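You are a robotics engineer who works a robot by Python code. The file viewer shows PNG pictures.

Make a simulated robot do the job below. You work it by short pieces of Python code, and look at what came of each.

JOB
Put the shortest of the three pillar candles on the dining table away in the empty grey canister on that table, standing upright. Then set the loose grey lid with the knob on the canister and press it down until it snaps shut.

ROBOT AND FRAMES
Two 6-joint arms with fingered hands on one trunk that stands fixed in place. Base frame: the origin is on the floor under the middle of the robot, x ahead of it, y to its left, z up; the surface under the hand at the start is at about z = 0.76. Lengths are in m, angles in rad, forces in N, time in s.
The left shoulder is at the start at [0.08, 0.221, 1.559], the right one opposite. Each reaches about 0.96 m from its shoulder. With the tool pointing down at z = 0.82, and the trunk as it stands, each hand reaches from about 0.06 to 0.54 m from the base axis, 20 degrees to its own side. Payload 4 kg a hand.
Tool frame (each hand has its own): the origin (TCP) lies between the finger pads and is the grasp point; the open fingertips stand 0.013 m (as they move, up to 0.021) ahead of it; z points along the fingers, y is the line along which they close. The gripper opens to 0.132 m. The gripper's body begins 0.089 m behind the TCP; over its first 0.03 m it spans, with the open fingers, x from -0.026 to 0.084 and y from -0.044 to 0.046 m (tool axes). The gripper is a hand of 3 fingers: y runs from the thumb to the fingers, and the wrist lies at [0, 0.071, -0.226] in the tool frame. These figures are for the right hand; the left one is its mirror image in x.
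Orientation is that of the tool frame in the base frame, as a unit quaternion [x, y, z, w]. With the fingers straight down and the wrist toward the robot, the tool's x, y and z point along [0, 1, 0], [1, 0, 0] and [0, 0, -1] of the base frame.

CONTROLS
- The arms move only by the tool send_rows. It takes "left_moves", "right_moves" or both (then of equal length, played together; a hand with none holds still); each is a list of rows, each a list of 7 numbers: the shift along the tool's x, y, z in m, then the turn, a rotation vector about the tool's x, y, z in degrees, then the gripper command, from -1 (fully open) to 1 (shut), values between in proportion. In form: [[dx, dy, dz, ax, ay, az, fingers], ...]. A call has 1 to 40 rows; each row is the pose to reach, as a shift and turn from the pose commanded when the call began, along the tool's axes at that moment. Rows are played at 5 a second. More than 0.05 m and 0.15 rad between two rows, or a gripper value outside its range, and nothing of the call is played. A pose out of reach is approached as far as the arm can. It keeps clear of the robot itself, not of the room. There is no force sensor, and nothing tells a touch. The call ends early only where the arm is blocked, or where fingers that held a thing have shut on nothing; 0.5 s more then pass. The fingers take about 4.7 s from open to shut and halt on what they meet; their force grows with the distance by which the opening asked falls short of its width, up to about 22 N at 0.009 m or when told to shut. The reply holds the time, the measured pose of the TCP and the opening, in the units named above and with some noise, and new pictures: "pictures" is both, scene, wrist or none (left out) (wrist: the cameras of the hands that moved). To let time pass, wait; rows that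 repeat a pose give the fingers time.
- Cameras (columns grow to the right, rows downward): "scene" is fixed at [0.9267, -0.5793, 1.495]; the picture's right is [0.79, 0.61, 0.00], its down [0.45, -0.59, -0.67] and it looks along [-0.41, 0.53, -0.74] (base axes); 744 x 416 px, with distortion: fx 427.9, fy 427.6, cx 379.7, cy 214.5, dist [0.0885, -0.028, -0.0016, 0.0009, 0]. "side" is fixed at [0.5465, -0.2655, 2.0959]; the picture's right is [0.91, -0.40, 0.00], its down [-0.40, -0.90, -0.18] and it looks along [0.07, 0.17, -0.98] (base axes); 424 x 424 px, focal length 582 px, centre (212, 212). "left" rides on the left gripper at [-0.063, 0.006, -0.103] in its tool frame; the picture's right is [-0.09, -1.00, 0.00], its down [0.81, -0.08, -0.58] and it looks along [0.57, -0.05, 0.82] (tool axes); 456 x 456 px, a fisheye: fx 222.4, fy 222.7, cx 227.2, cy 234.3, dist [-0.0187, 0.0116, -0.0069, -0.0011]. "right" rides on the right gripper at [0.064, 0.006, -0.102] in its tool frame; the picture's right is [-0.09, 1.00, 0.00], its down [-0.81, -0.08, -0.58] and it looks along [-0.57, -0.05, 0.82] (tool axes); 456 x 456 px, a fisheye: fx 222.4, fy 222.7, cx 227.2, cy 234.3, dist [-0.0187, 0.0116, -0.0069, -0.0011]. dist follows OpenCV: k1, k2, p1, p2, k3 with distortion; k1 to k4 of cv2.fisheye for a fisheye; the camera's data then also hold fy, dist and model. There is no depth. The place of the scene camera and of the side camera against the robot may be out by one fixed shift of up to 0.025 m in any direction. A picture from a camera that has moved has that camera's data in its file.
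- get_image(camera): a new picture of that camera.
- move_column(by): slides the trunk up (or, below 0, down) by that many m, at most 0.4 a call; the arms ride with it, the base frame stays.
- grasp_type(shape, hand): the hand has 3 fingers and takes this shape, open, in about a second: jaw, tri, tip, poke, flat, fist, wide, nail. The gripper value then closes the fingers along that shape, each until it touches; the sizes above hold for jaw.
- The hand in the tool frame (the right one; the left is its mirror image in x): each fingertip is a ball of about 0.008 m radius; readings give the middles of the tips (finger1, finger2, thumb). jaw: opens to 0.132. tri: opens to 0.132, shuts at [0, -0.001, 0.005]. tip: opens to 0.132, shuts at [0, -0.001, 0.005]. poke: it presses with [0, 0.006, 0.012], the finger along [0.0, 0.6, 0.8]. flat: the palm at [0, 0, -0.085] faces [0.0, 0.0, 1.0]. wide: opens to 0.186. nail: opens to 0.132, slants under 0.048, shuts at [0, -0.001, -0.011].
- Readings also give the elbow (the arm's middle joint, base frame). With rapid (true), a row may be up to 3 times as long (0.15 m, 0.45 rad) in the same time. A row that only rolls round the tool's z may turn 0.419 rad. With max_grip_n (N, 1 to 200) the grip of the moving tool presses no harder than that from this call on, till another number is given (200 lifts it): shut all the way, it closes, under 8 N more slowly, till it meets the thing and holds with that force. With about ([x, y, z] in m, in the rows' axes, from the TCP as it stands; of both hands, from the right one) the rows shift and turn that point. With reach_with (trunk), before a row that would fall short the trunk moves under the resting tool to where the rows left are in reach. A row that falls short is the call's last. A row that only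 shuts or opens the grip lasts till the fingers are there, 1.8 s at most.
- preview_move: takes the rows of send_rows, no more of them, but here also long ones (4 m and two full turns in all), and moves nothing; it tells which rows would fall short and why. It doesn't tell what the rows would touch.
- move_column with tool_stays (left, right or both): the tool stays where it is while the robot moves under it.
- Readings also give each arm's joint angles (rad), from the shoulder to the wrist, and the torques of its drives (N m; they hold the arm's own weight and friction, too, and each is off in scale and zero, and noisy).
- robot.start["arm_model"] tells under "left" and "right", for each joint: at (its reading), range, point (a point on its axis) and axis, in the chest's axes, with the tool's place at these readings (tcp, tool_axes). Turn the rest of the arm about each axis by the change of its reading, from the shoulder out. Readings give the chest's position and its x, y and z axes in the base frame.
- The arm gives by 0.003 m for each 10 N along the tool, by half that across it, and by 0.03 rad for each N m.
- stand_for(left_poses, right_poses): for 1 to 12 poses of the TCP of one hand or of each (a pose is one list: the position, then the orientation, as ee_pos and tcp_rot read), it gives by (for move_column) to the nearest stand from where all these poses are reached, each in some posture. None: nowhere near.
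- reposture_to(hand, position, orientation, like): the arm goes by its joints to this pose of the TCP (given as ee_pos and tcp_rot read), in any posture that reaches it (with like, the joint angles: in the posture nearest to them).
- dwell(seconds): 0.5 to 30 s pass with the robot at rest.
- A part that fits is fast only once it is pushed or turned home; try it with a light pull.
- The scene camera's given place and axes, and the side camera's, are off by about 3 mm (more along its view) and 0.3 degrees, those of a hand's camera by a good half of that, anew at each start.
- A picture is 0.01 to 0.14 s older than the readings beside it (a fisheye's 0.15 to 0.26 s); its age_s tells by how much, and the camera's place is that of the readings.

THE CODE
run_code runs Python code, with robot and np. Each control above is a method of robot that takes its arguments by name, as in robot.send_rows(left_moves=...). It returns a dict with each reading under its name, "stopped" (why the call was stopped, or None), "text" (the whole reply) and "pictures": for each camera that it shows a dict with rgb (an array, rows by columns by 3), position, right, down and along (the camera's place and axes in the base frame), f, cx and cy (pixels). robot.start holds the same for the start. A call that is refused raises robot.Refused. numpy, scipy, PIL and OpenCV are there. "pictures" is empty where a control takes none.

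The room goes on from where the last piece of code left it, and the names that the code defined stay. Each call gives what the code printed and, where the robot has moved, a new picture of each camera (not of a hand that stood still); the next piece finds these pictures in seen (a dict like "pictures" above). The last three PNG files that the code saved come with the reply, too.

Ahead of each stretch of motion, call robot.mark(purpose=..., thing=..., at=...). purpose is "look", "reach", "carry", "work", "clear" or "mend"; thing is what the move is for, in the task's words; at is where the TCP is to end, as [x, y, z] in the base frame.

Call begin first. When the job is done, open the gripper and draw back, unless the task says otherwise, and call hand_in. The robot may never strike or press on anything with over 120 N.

Request:
begin()

```text
The code runs in /workdir/runs/start0.
time_s: 0.0
left_ee_pos: [0.6004, 0.2211, 0.9415]
left_tcp_rot: [0.707, 0.707, 0.0, -0.001]
left_grip_width: 0.132
left_shape: jaw
left_fingertips: [[-0.0118, 0.0739, 0.0054], [0.0123, 0.0739, 0.0051], [-0.0004, -0.0752, 0.0036]]
left_joint angles: [0.0, 0.677, 0.0, 0.646, 0.0, -2.019, 0.0]
left_joint torques: [-0.11, 19.07, -0.43, 6.14, 0.1, -0.57, -0.12]
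left_elbow: [0.3465, 0.2203, 1.2911]
right_ee_pos: [0.6009, -0.2209, 0.9423]
right_tcp_rot: [0.707, 0.707, 0.0, -0.002]
right_grip_width: 0.1318
right_shape: jaw
right_fingertips: [[0.0117, 0.0746, 0.0041], [-0.0121, 0.0739, 0.0048], [-0.0002, -0.0746, 0.0042]]
right_joint angles: [0.0, 0.677, 0.0, 0.648, 0.0, -2.021, 0.0]
right_joint torques: [0.25, 14.24, 0.16, 5.19, -0.03, -0.53, -0.03]
right_elbow: [0.3462, -0.222, 1.2874]
trunk travel left (down, up): [-0.811, 0.029]
chest position: [0.0052, -0.001, 1.5596]
chest axes: [[1.0, 0.0, -0.0036], [0.0, 1.0, 0.0], [0.0036, 0.0, 1.0]]
at 0 s; pictures: scene, right, left, side
```

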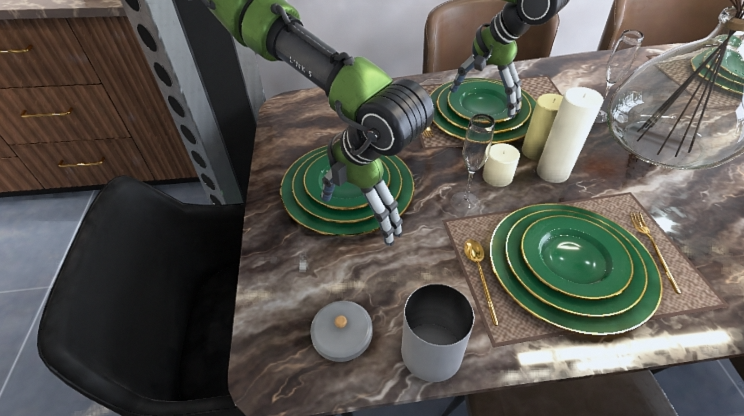

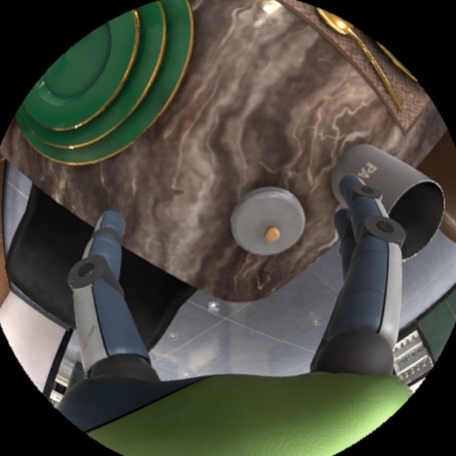

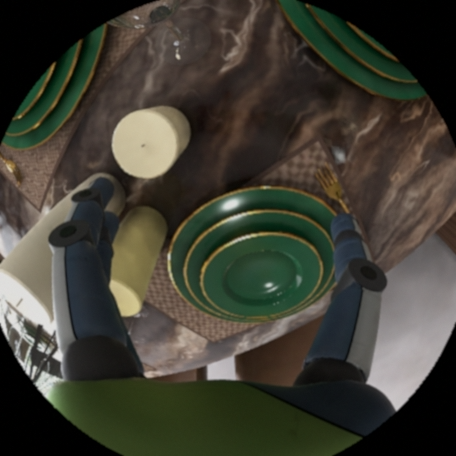

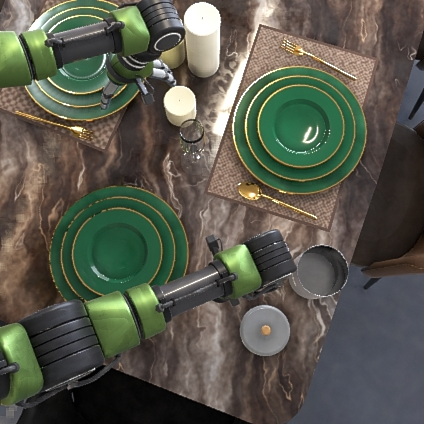

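```python
import numpy as np, cv2, json
from PIL import Image
S=robot.start
print(S.keys())
for k,v in S['pictures'].items():
    print(k,{a:(b if a!='rgb' else b.shape) for a,b in v.items()})
print(json.dumps(S['arm_model'],default=lambda x:np.asarray(x).tolist()))
def up(p,name,box=None,s=3):
    im=Image.fromarray(np.asarray(p['rgb']).astype(np.uint8))
    if box: im=im.crop(box)
    im=im.resize((int(im.width*s),int(im.height*s)),Image.LANCZOS); im.save(name)
up(S['pictures']['scene'],'scene.png',s=2)
up(S['pictures']['side'],'side.png',s=3)
```

```text
dict_keys(['stopped', 'text', 'time_s', 'left_ee_pos', 'left_tcp_rot', 'left_grip_width', 'left_shape', 'left_fingertips', 'left_joint angles', 'left_joint torques', 'left_elbow', 'right_ee_pos', 'right_tcp_rot', 'right_grip_width', 'right_shape', 'right_fingertips', 'right_joint angles', 'right_joint torques', 'right_elbow', 'trunk travel left (down, up)', 'chest position', 'chest axes', 'pictures', 'arm_model'])
scene {'position': array([ 0.9267, -0.5793,  1.495 ]), 'right': array([0.7932, 0.609 , 0.    ]), 'down': array([ 0.4504, -0.5866, -0.673 ]), 'along': array([-0.4099,  0.5338, -0.7396]), 'f': 427.9, 'cx': 379.7, 'cy': 214.5, 'fy': 427.6, 'dist': array([ 0.0885, -0.028 , -0.0016,  0.0009,  0.    ]), 'model': 'radial', 'age_s': 0.025, 'rgb': (416, 744, 3)}
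right {'position': array([ 0.6079, -0.1573,  1.0447]), 'right': array([ 9.957e-01, -9.310e-02,  1.000e-04]), 'down': array([-0.0762, -0.814 ,  0.5758]), 'along': array([-0.0536, -0.5733, -0.8176]), 'f': 222.4, 'cx': 227.2, 'cy': 234.3, 'fy': 222.7, 'dist': array([-0.0187,  0.0116, -0.0069, -0.0011]), 'model': 'fisheye', 'age_s': 0.202, 'rgb': (456, 456, 3)}
left {'position': array([0.6067, 0.1576, 1.0455]), 'right': array([-9.958e-01, -9.220e-02,  8.000e-04]), 'down': array([-0.0748,  0.8137,  0.5764]), 'along': array([-0.0539,  0.5738, -0.8172]), 'f': 222.4, 'cx': 227.2, 'cy': 234.3, 'fy': 222.7, 'dist': array([-0.0187,  0.0116, -0.0069, -0.0011]), 'model': 'fisheye', 'age_s': 0.247, 'rgb': (456, 456, 3)}
side {'position': array([ 0.5465, -0.2655,  2.0959]), 'right': array([ 0.9148, -0.4039,  0.    ]), 'down': array([-0.3969, -0.8991, -0.1847]), 'along': array([ 0.0746,  0.169 , -0.9828]), 'f': 582.5, 'cx': 212.0, 'cy': 212.0, 'age_s': 0.02, 'rgb': (424, 424, 3)}
{"left": {"at": [0.0, 0.67806, 0.0, 0.6449, 0.0, -2.01865, 0.0], "range": [[-1.8675, 1.8675], [-1.15192, 2.16421], [0.0, 0.0], [0.03491, 2.56563], [-2.86234, 2.86234], [-2.00713, 2.00713], [-3.00197, 3.00197]], "point": [[0.074, 0.2208, 0.104], [0.0744, 0.2208, 0.0004], [0.1453, 0.2208, -0.0869], [0.3401, 0.2208, -0.2669], [0.4371, 0.2208, -0.3302], [0.6628, 0.2209, -0.3864], [0.6181, 0.2208, -0.4403]], "axis": [[-0.0036, 0.0, 1.0], [0.0, -1.0, 0.0], [0.0, 0.0, 0.0], [0.0, -1.0, 0.0], [-0.9703, 0.0, 0.2418], [0.0001, -1.0, 0.0], [0.6382, 0.0001, 0.7699]], "slides": [false, false, false, false, false, false, false], "tcp": [0.5934, 0.2208, -0.6124], "tool_axes": [[-0.0001, 1.0, 0.0], [1.0, 0.0001, 0.006], [0.006, 0.0, -1.0]]}, "right": {"at": [0.0, 0.67789, 0.0, 0.64717, 0.0, -2.02074, 0.0], "range": [[-1.8675,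 1.8675], [-1.15192, 2.16421], [0.0, 0.0], [0.03491, 2.56563], [-2.86234, 2.86234], [-2.00713, 2.00713], [-3.00197, 3.00197]], "point": [[0.074, -0.2208, 0.104], [0.0744, -0.2208, 0.0004], [0.1453, -0.2208, -0.087], [0.3401, -0.2208, -0.2669], [0.4372, -0.2208, -0.33], [0.663, -0.2208, -0.3858], [0.6183, -0.2209, -0.4397]], "axis": [[0.0036, 0.0, -1.0], [0.0, -1.0, 0.0], [0.0, 0.0, 0.0], [0.0, -1.0, 0.0], [0.9708, 0.0, -0.2399], [0.0, -1.0, 0.0], [-0.6382, 0.0, -0.7698]], "slides": [false, false, false, false, false, false, false], "tcp": [0.5936, -0.2209, -0.6118], "tool_axes": [[0.0, 1.0, -0.0001], [1.0, 0.0, 0.0059], [0.0059, -0.0001, -1.0]]}}
at 0 s; pictures: scene.png, side.png
```

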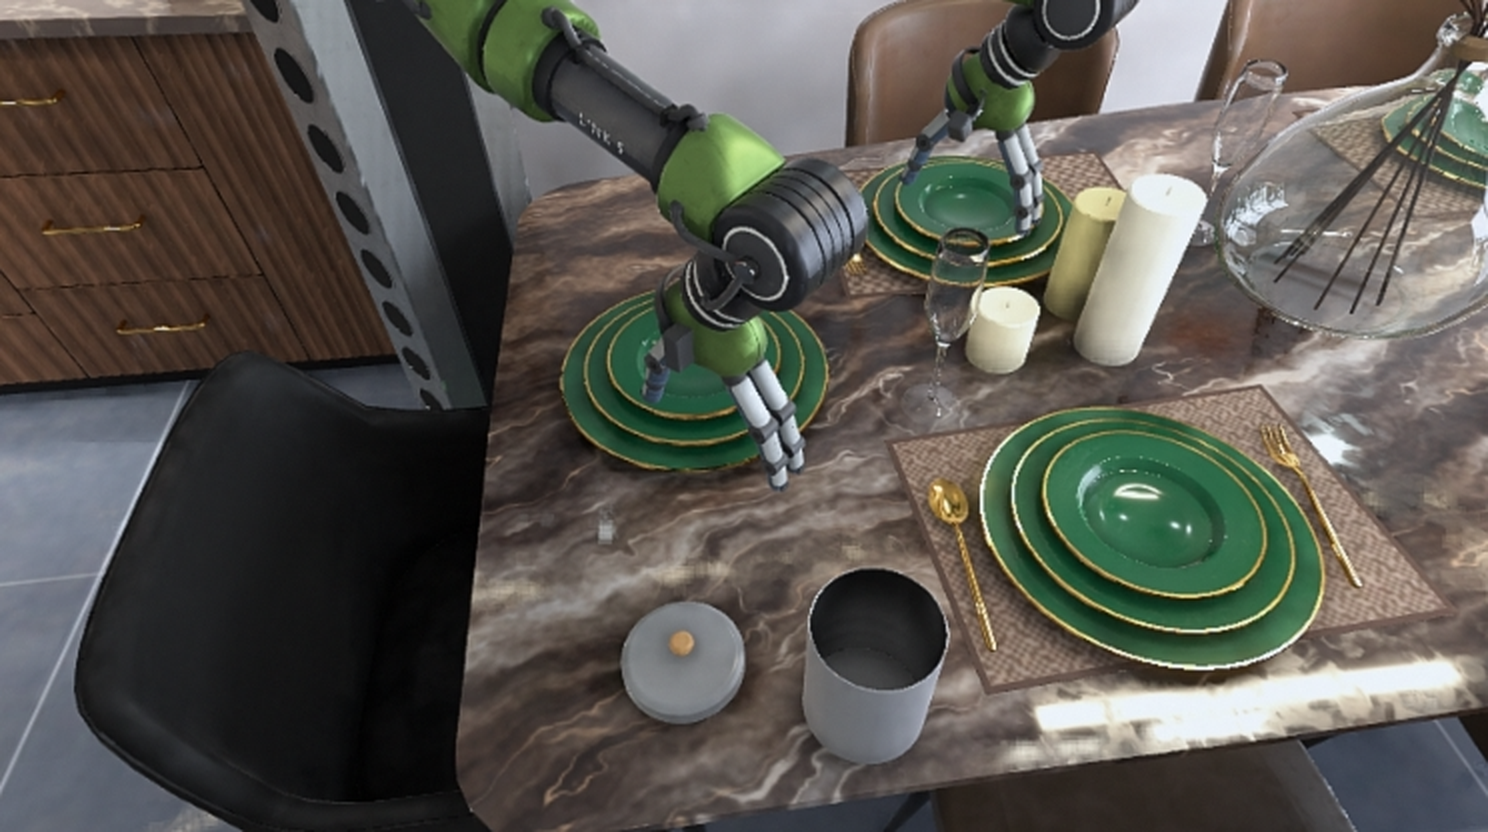

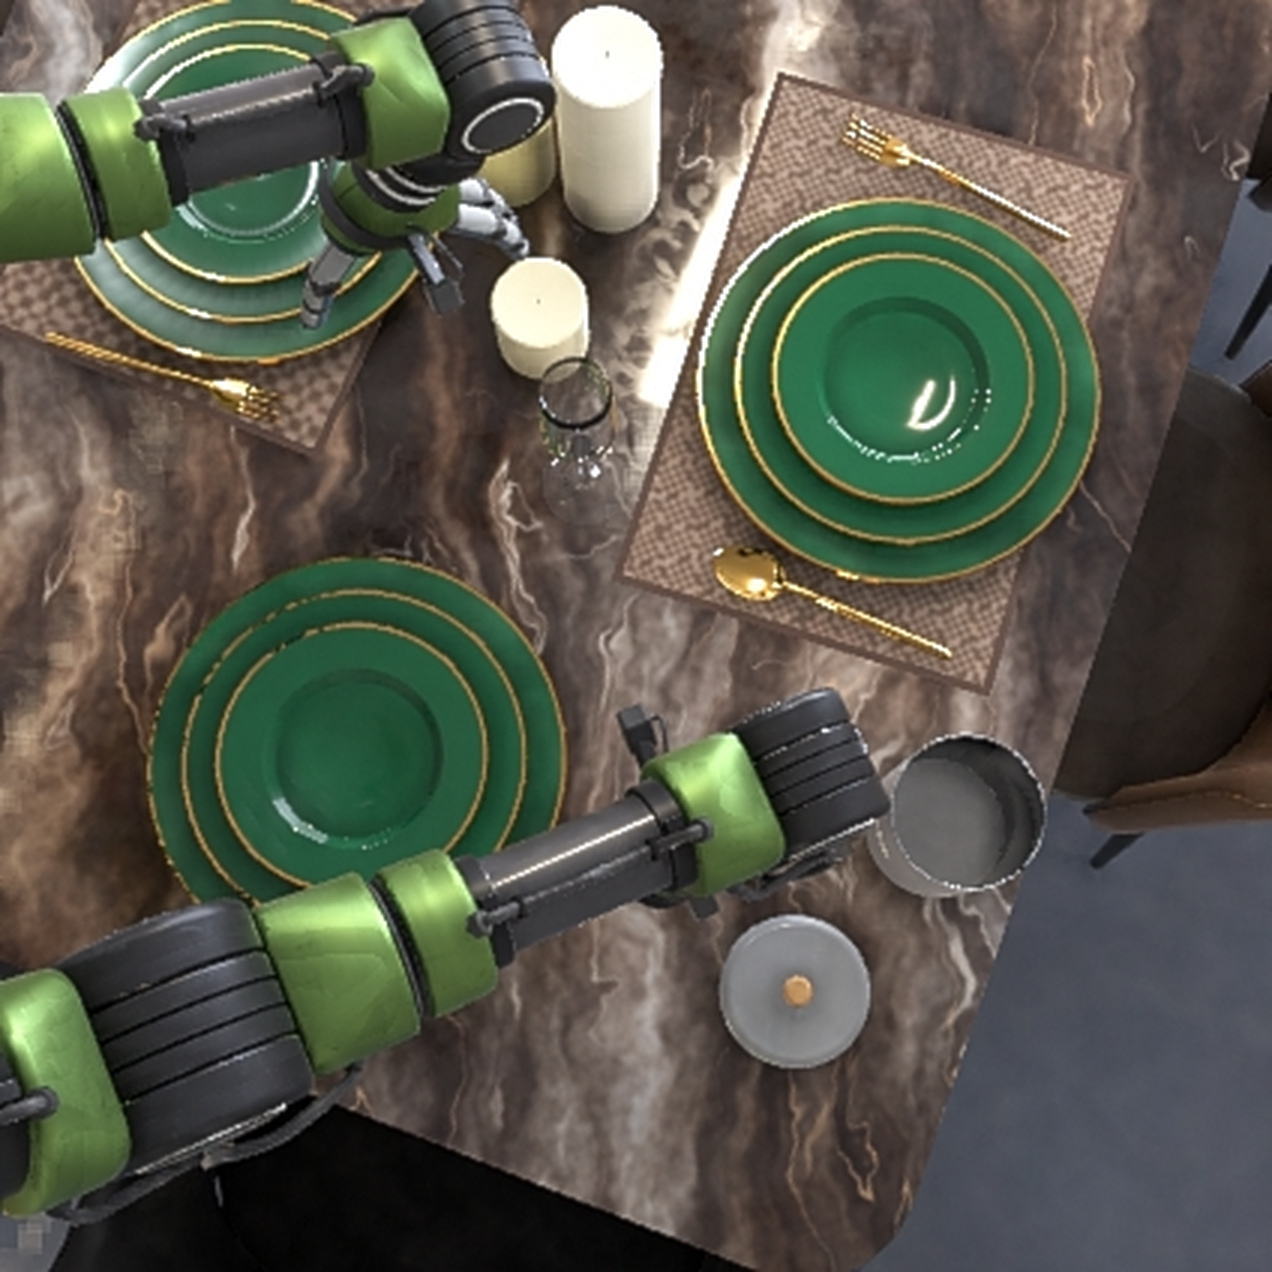

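```python
from scipy.spatial.transform import Rotation as Rot
from scipy.optimize import least_squares
def Rm(c):
    R=np.array([c['right'],c['down'],c['along']],float)
    u,s,vt=np.linalg.svd(R); return u@vt
def proj(c,P):
    P=np.atleast_2d(P).astype(float); q=(P-c['position'])@Rm(c).T
    fx=c['f']; fy=c.get('fy',fx); m=c.get('model')
    if m=='fisheye':
        r=np.hypot(q[:,0],q[:,1]); th=np.arctan2(r,q[:,2]); k=c['dist']
        td=th*(1+k[0]*th**2+k[1]*th**4+k[2]*th**6+k[3]*th**8)
        x=td*q[:,0]/np.maximum(r,1e-12); y=td*q[:,1]/np.maximum(r,1e-12)
    else:
        x=q[:,0]/q[:,2]; y=q[:,1]/q[:,2]
        if m=='radial':
            k1,k2,p1,p2,k3=c['dist']; r2=x*x+y*y; g=1+k1*r2+k2*r2*r2+k3*r2**3
            x,y=x*g+2*p1*x*y+p2*(r2+2*x*x), y*g+p1*(r2+2*y*y)+2*p2*x*y
    return np.c_[fx*x+c['cx'],fy*y+c['cy']]
def ray(c,uv):
    uv=np.atleast_2d(uv).astype(float); fx=c['f']; fy=c.get('fy',fx); m=c.get('model')
    x=(uv[:,0]-c['cx'])/fx; y=(uv[:,1]-c['cy'])/fy
    if m=='fisheye':
        td=np.hypot(x,y); th=td.copy(); k=c['dist']
        for i in range(30): th=td/(1+k[0]*th**2+k[1]*th**4+k[2]*th**6+k[3]*th**8)
        d=np.c_[np.sin(th)*x/np.maximum(td,1e-12),np.sin(th)*y/np.maximum(td,1e-12),np.cos(th)]
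    else:
        if m=='radial':
            k1,k2,p1,p2,k3=c['dist']; x0,y0=x.copy(),y.copy()
            for i in range(30):
                r2=x*x+y*y; g=1+k1*r2+k2*r2*r2+k3*r2**3
                x,y=(x0-2*p1*x*y-p2*(r2+2*x*x))/g,(y0-p1*(r2+2*y*y)-2*p2*x*y)/g
        d=np.c_[x,y,np.ones_like(x)]
    d=d@Rm(c); return d/np.linalg.norm(d,axis=1,keepdims=True)
def onz(c,uv,z):
    d=ray(c,uv); t=(z-c['position'][2])/d[:,2]; return c['position']+d*t[:,None]
def tri(obs):
    A=np.zeros((3,3));b=np.zeros(3);L=[]
    for c,uv in obs:
        d=ray(c,uv)[0]; M=np.eye(3)-np.outer(d,d); A+=M; b+=M@c['position']; L.append((M,c['position']))
    p=np.linalg.solve(A,b); return p,[np.linalg.norm(M@(p-o)) for M,o in L]
def avg(cam,n=6):
    ps=[]
    for i in range(n):
        r=robot.get_image(camera=cam); ps.append(r['pictures'][cam])
    c=dict(ps[0]); c['rgb']=np.mean([p['rgb'].astype(float) for p in ps],0)
    for k in ['position','right','down','along']: c[k]=np.mean([p[k] for p in ps],0)
    return c
C0={k:avg(k) for k in ['scene','side','left','right']}
np.set_printoptions(precision=4,suppress=True,linewidth=160)
for k,c in C0.items(): print(k,c['position'],c['along'])
def crop(c,name,box,s=8,pts=None,gamma=1.0,grid=10):
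    im=np.clip(255*(np.asarray(c['rgb'],float)/255)**gamma,0,255).astype(np.uint8)
    x0,y0,x1,y1=box
    im=cv2.resize(im[y0:y1,x0:x1],None,fx=s,fy=s,interpolation=cv2.INTER_CUBIC); im=np.ascontiguousarray(im)
    T=lambda u,v:(int(round((u-x0+0.5)*s-0.5)),int(round((v-y0+0.5)*s-0.5)))
    if grid:
        for u in range((x0//grid+1)*grid,x1,grid):
            a=T(u,y0)[0]; cv2.line(im,(a,0),(a,8),(255,255,0),1); cv2.putText(im,str(u),(a-12,20),0,0.38,(255,255,0),1)
        for v in range((y0//grid+1)*grid,y1,grid):
            a=T(x0,v)[1]; cv2.line(im,(0,a),(8,a),(255,255,0),1); cv2.putText(im,str(v),(10,a+4),0,0.38,(255,255,0),1)
    if pts is not None:
        cols=[(255,0,0),(0,255,255),(255,0,255),(0,255,0),(255,160,0),(60,100,255)]
        for i,pp in enumerate(pts):
            for u,v in np.atleast_2d(pp):
                if np.isfinite(u) and abs(u)<5000 and abs(v)<5000: cv2.circle(im,T(u,v),1,cols[i%6],-1)
    Image.fromarray(im).save(name)
crop(C0['left'],'a.png',(0,0,456,456),s=3,gamma=0.7,grid=50)
crop(C0['right'],'b.png',(0,0,456,456),s=3,gamma=0.8,grid=50)
crop(C0['scene'],'c.png',(440,70,620,220),s=7)
```

```text
scene [ 0.9267 -0.5793  1.495 ] [-0.4099  0.5338 -0.7396]
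side [ 0.5465 -0.2655  2.0959] [ 0.0746  0.169  -0.9828]
left [0.6067 0.1576 1.0455] [-0.0539  0.5738 -0.8172]
right [ 0.6079 -0.1573  1.0447] [-0.0536 -0.5733 -0.8176]
at 0 s; pictures: a.png, b.png, c.png
```

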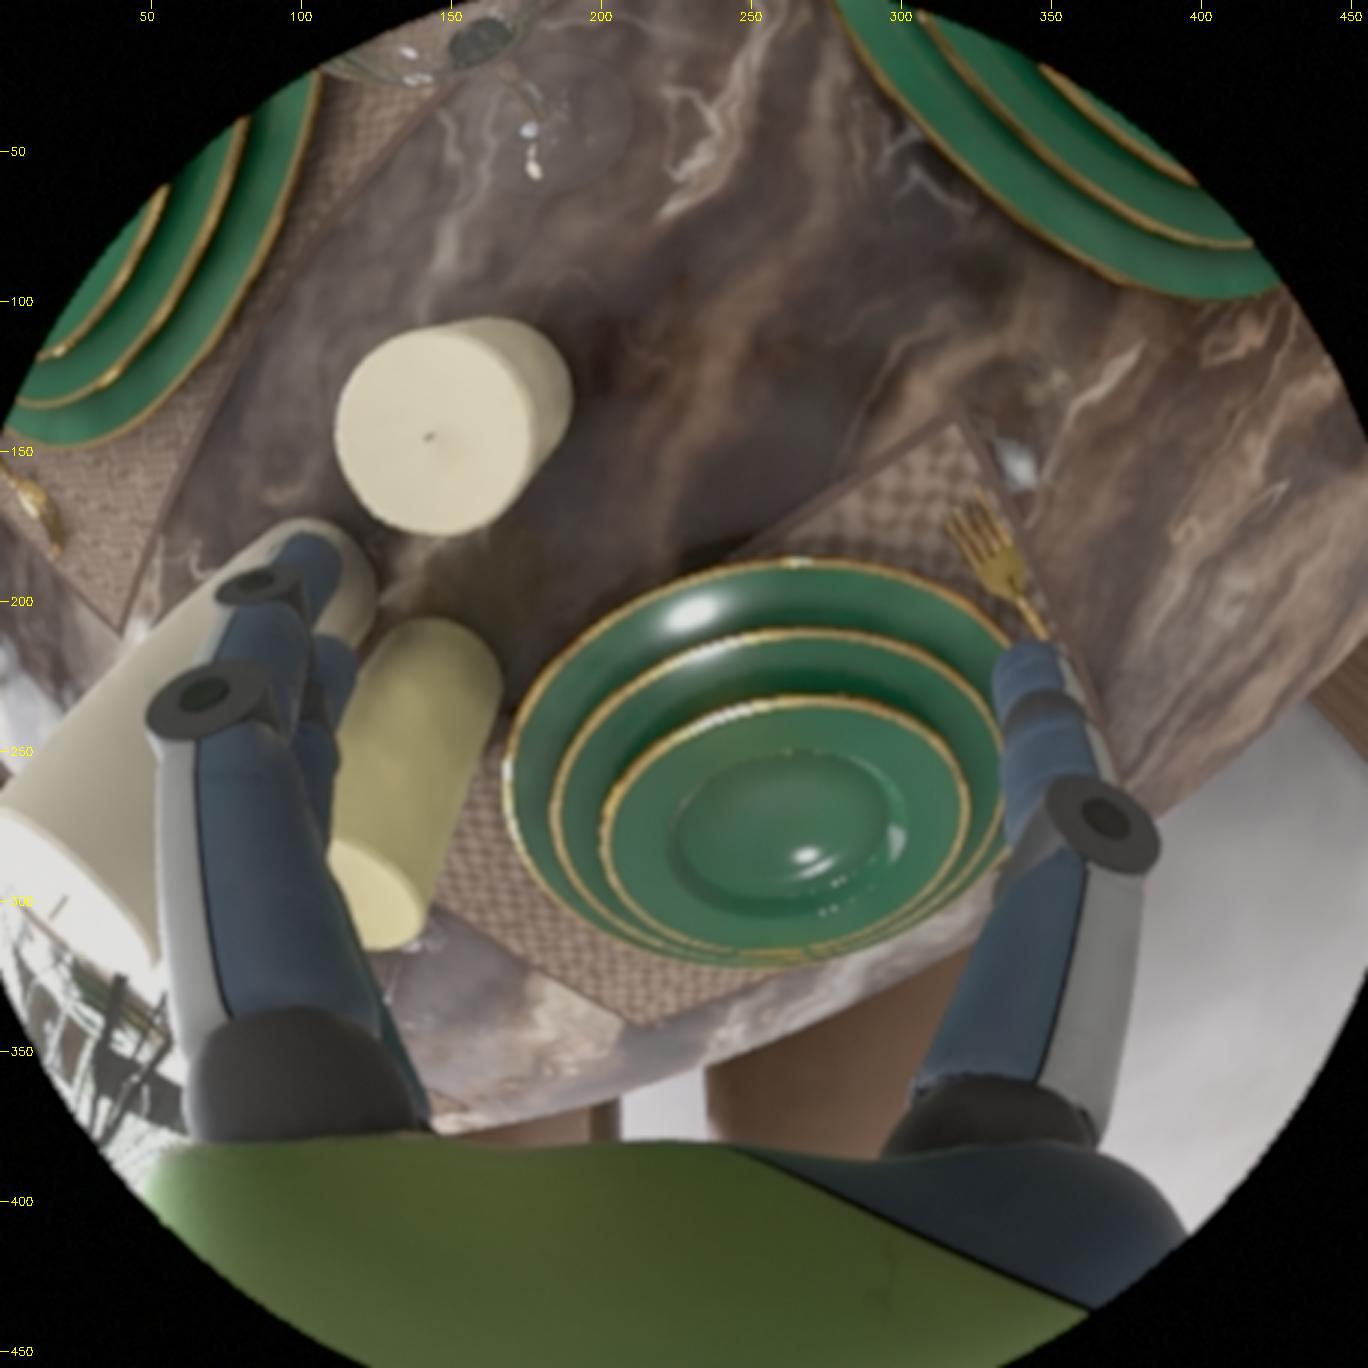

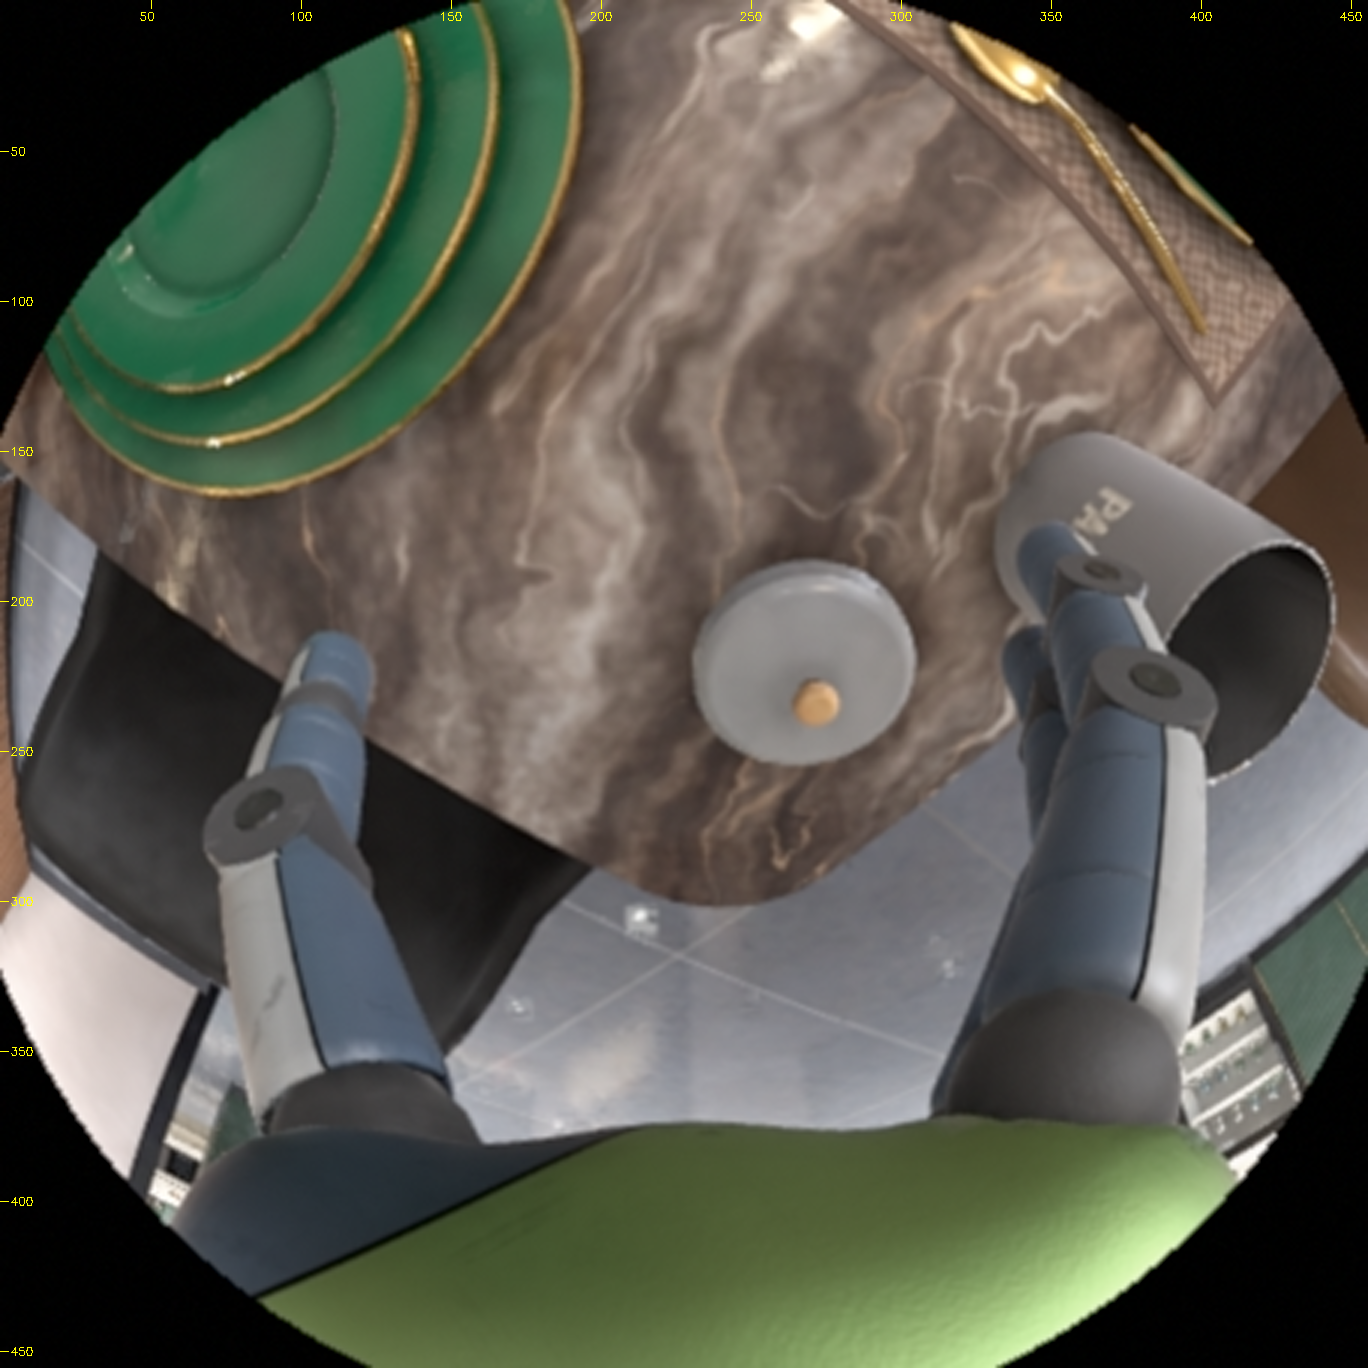

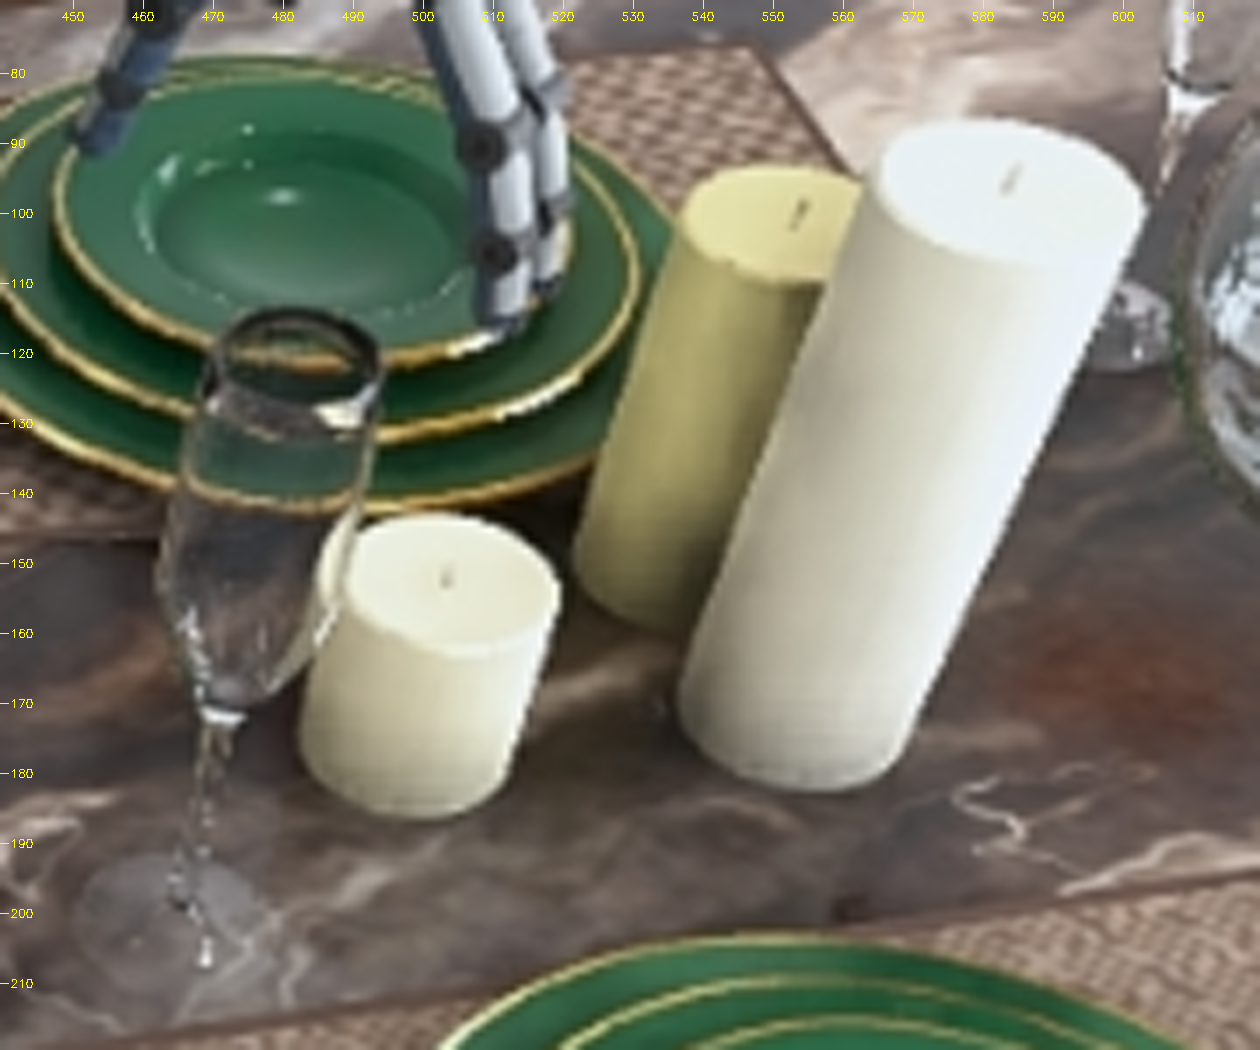

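```python
crop(C0['scene'],'a.png',(300,270,510,395),s=7)
crop(C0['side'],'b.png',(225,215,365,370),s=8)
crop(C0['side'],'c.png',(90,0,270,200),s=7)
```

```text
at 0 s; pictures: a.png, b.png, c.png
```

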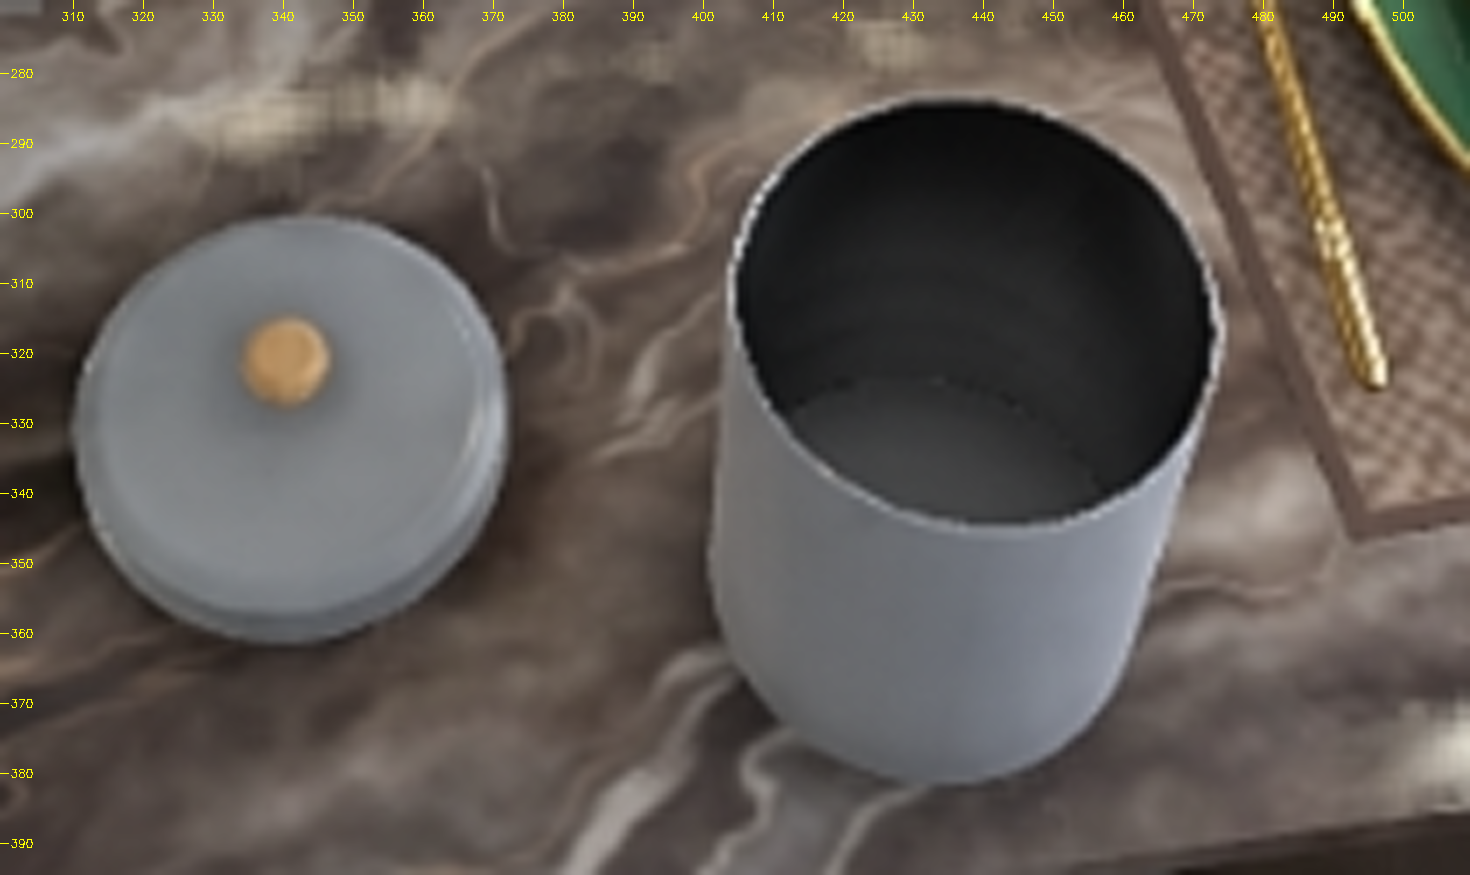

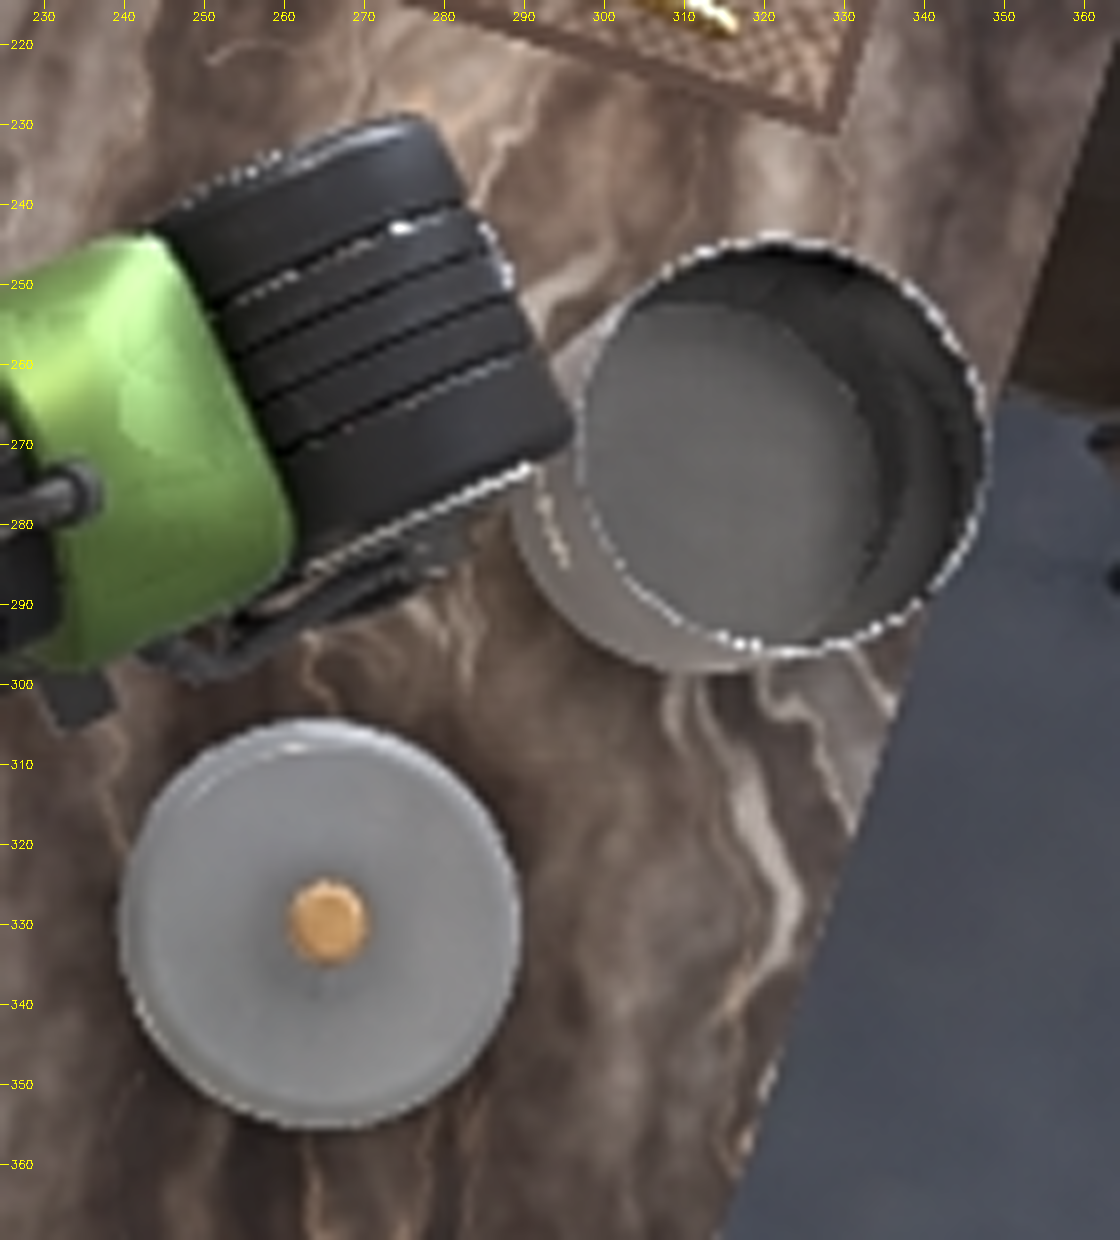

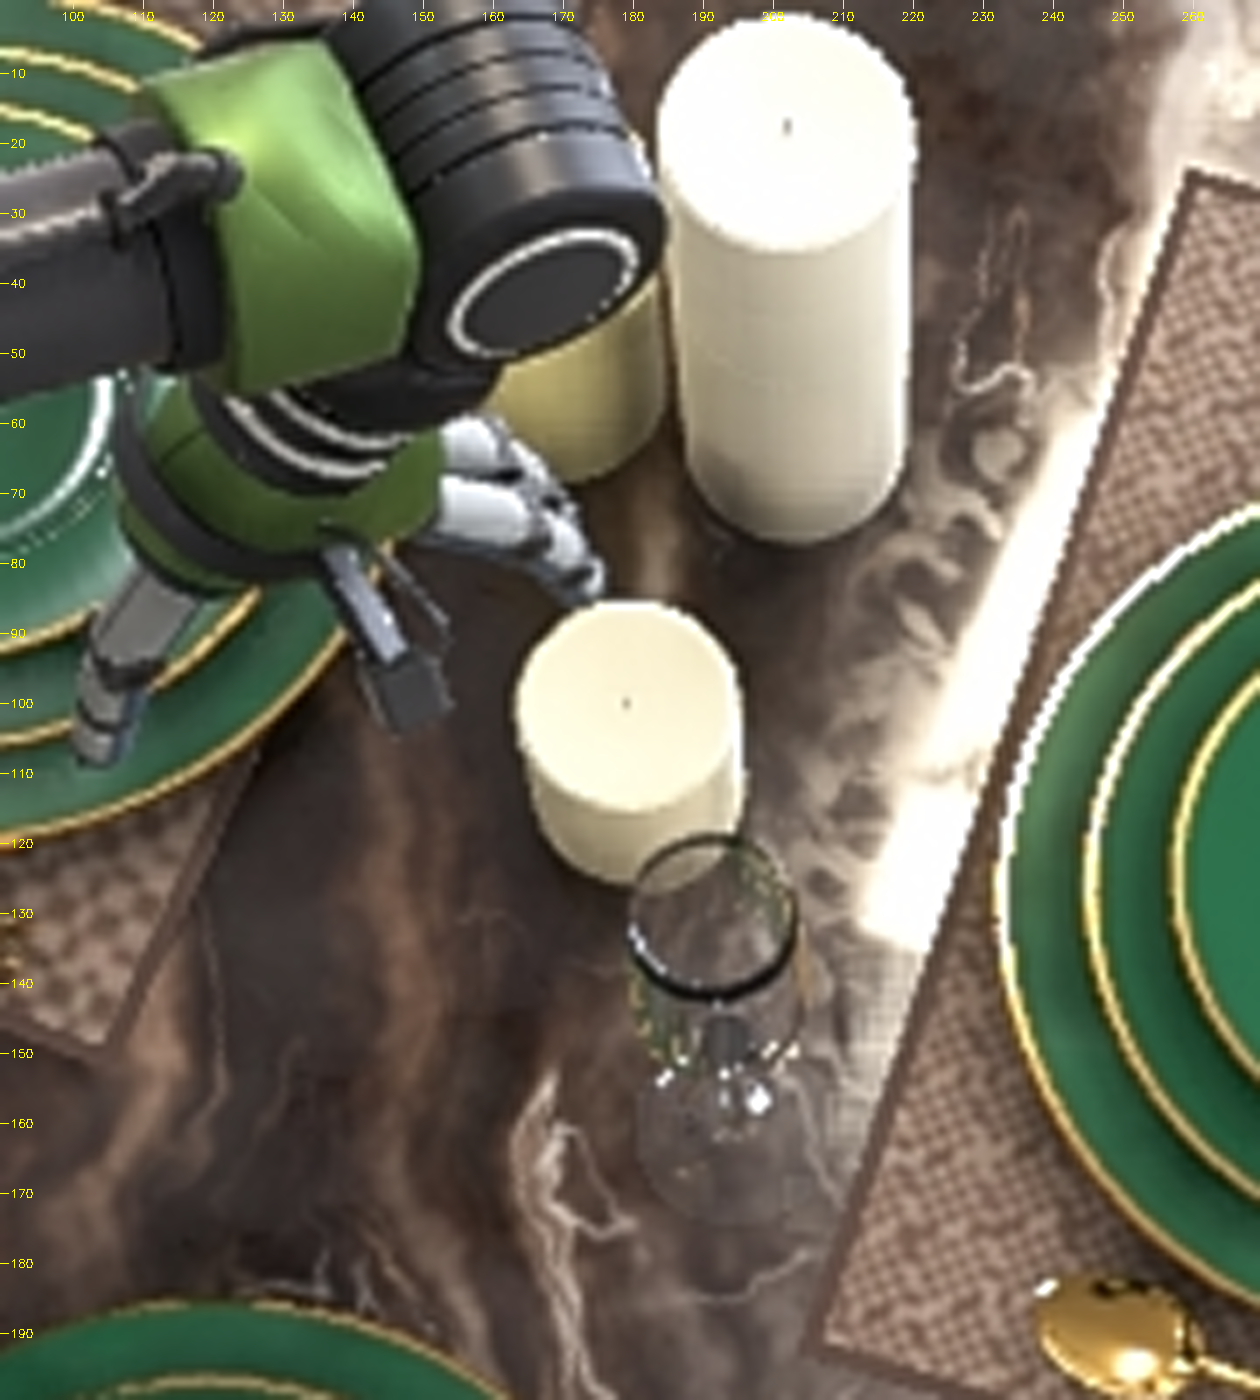

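```python
crop(C0['scene'],'a.png',(300,120,460,260),s=8)
crop(C0['right'],'b.png',(220,100,456,280),s=6)
crop(C0['left'],'c.png',(90,0,230,200),s=7,gamma=0.8)
```

```text
at 0 s; pictures: a.png, b.png, c.png
```

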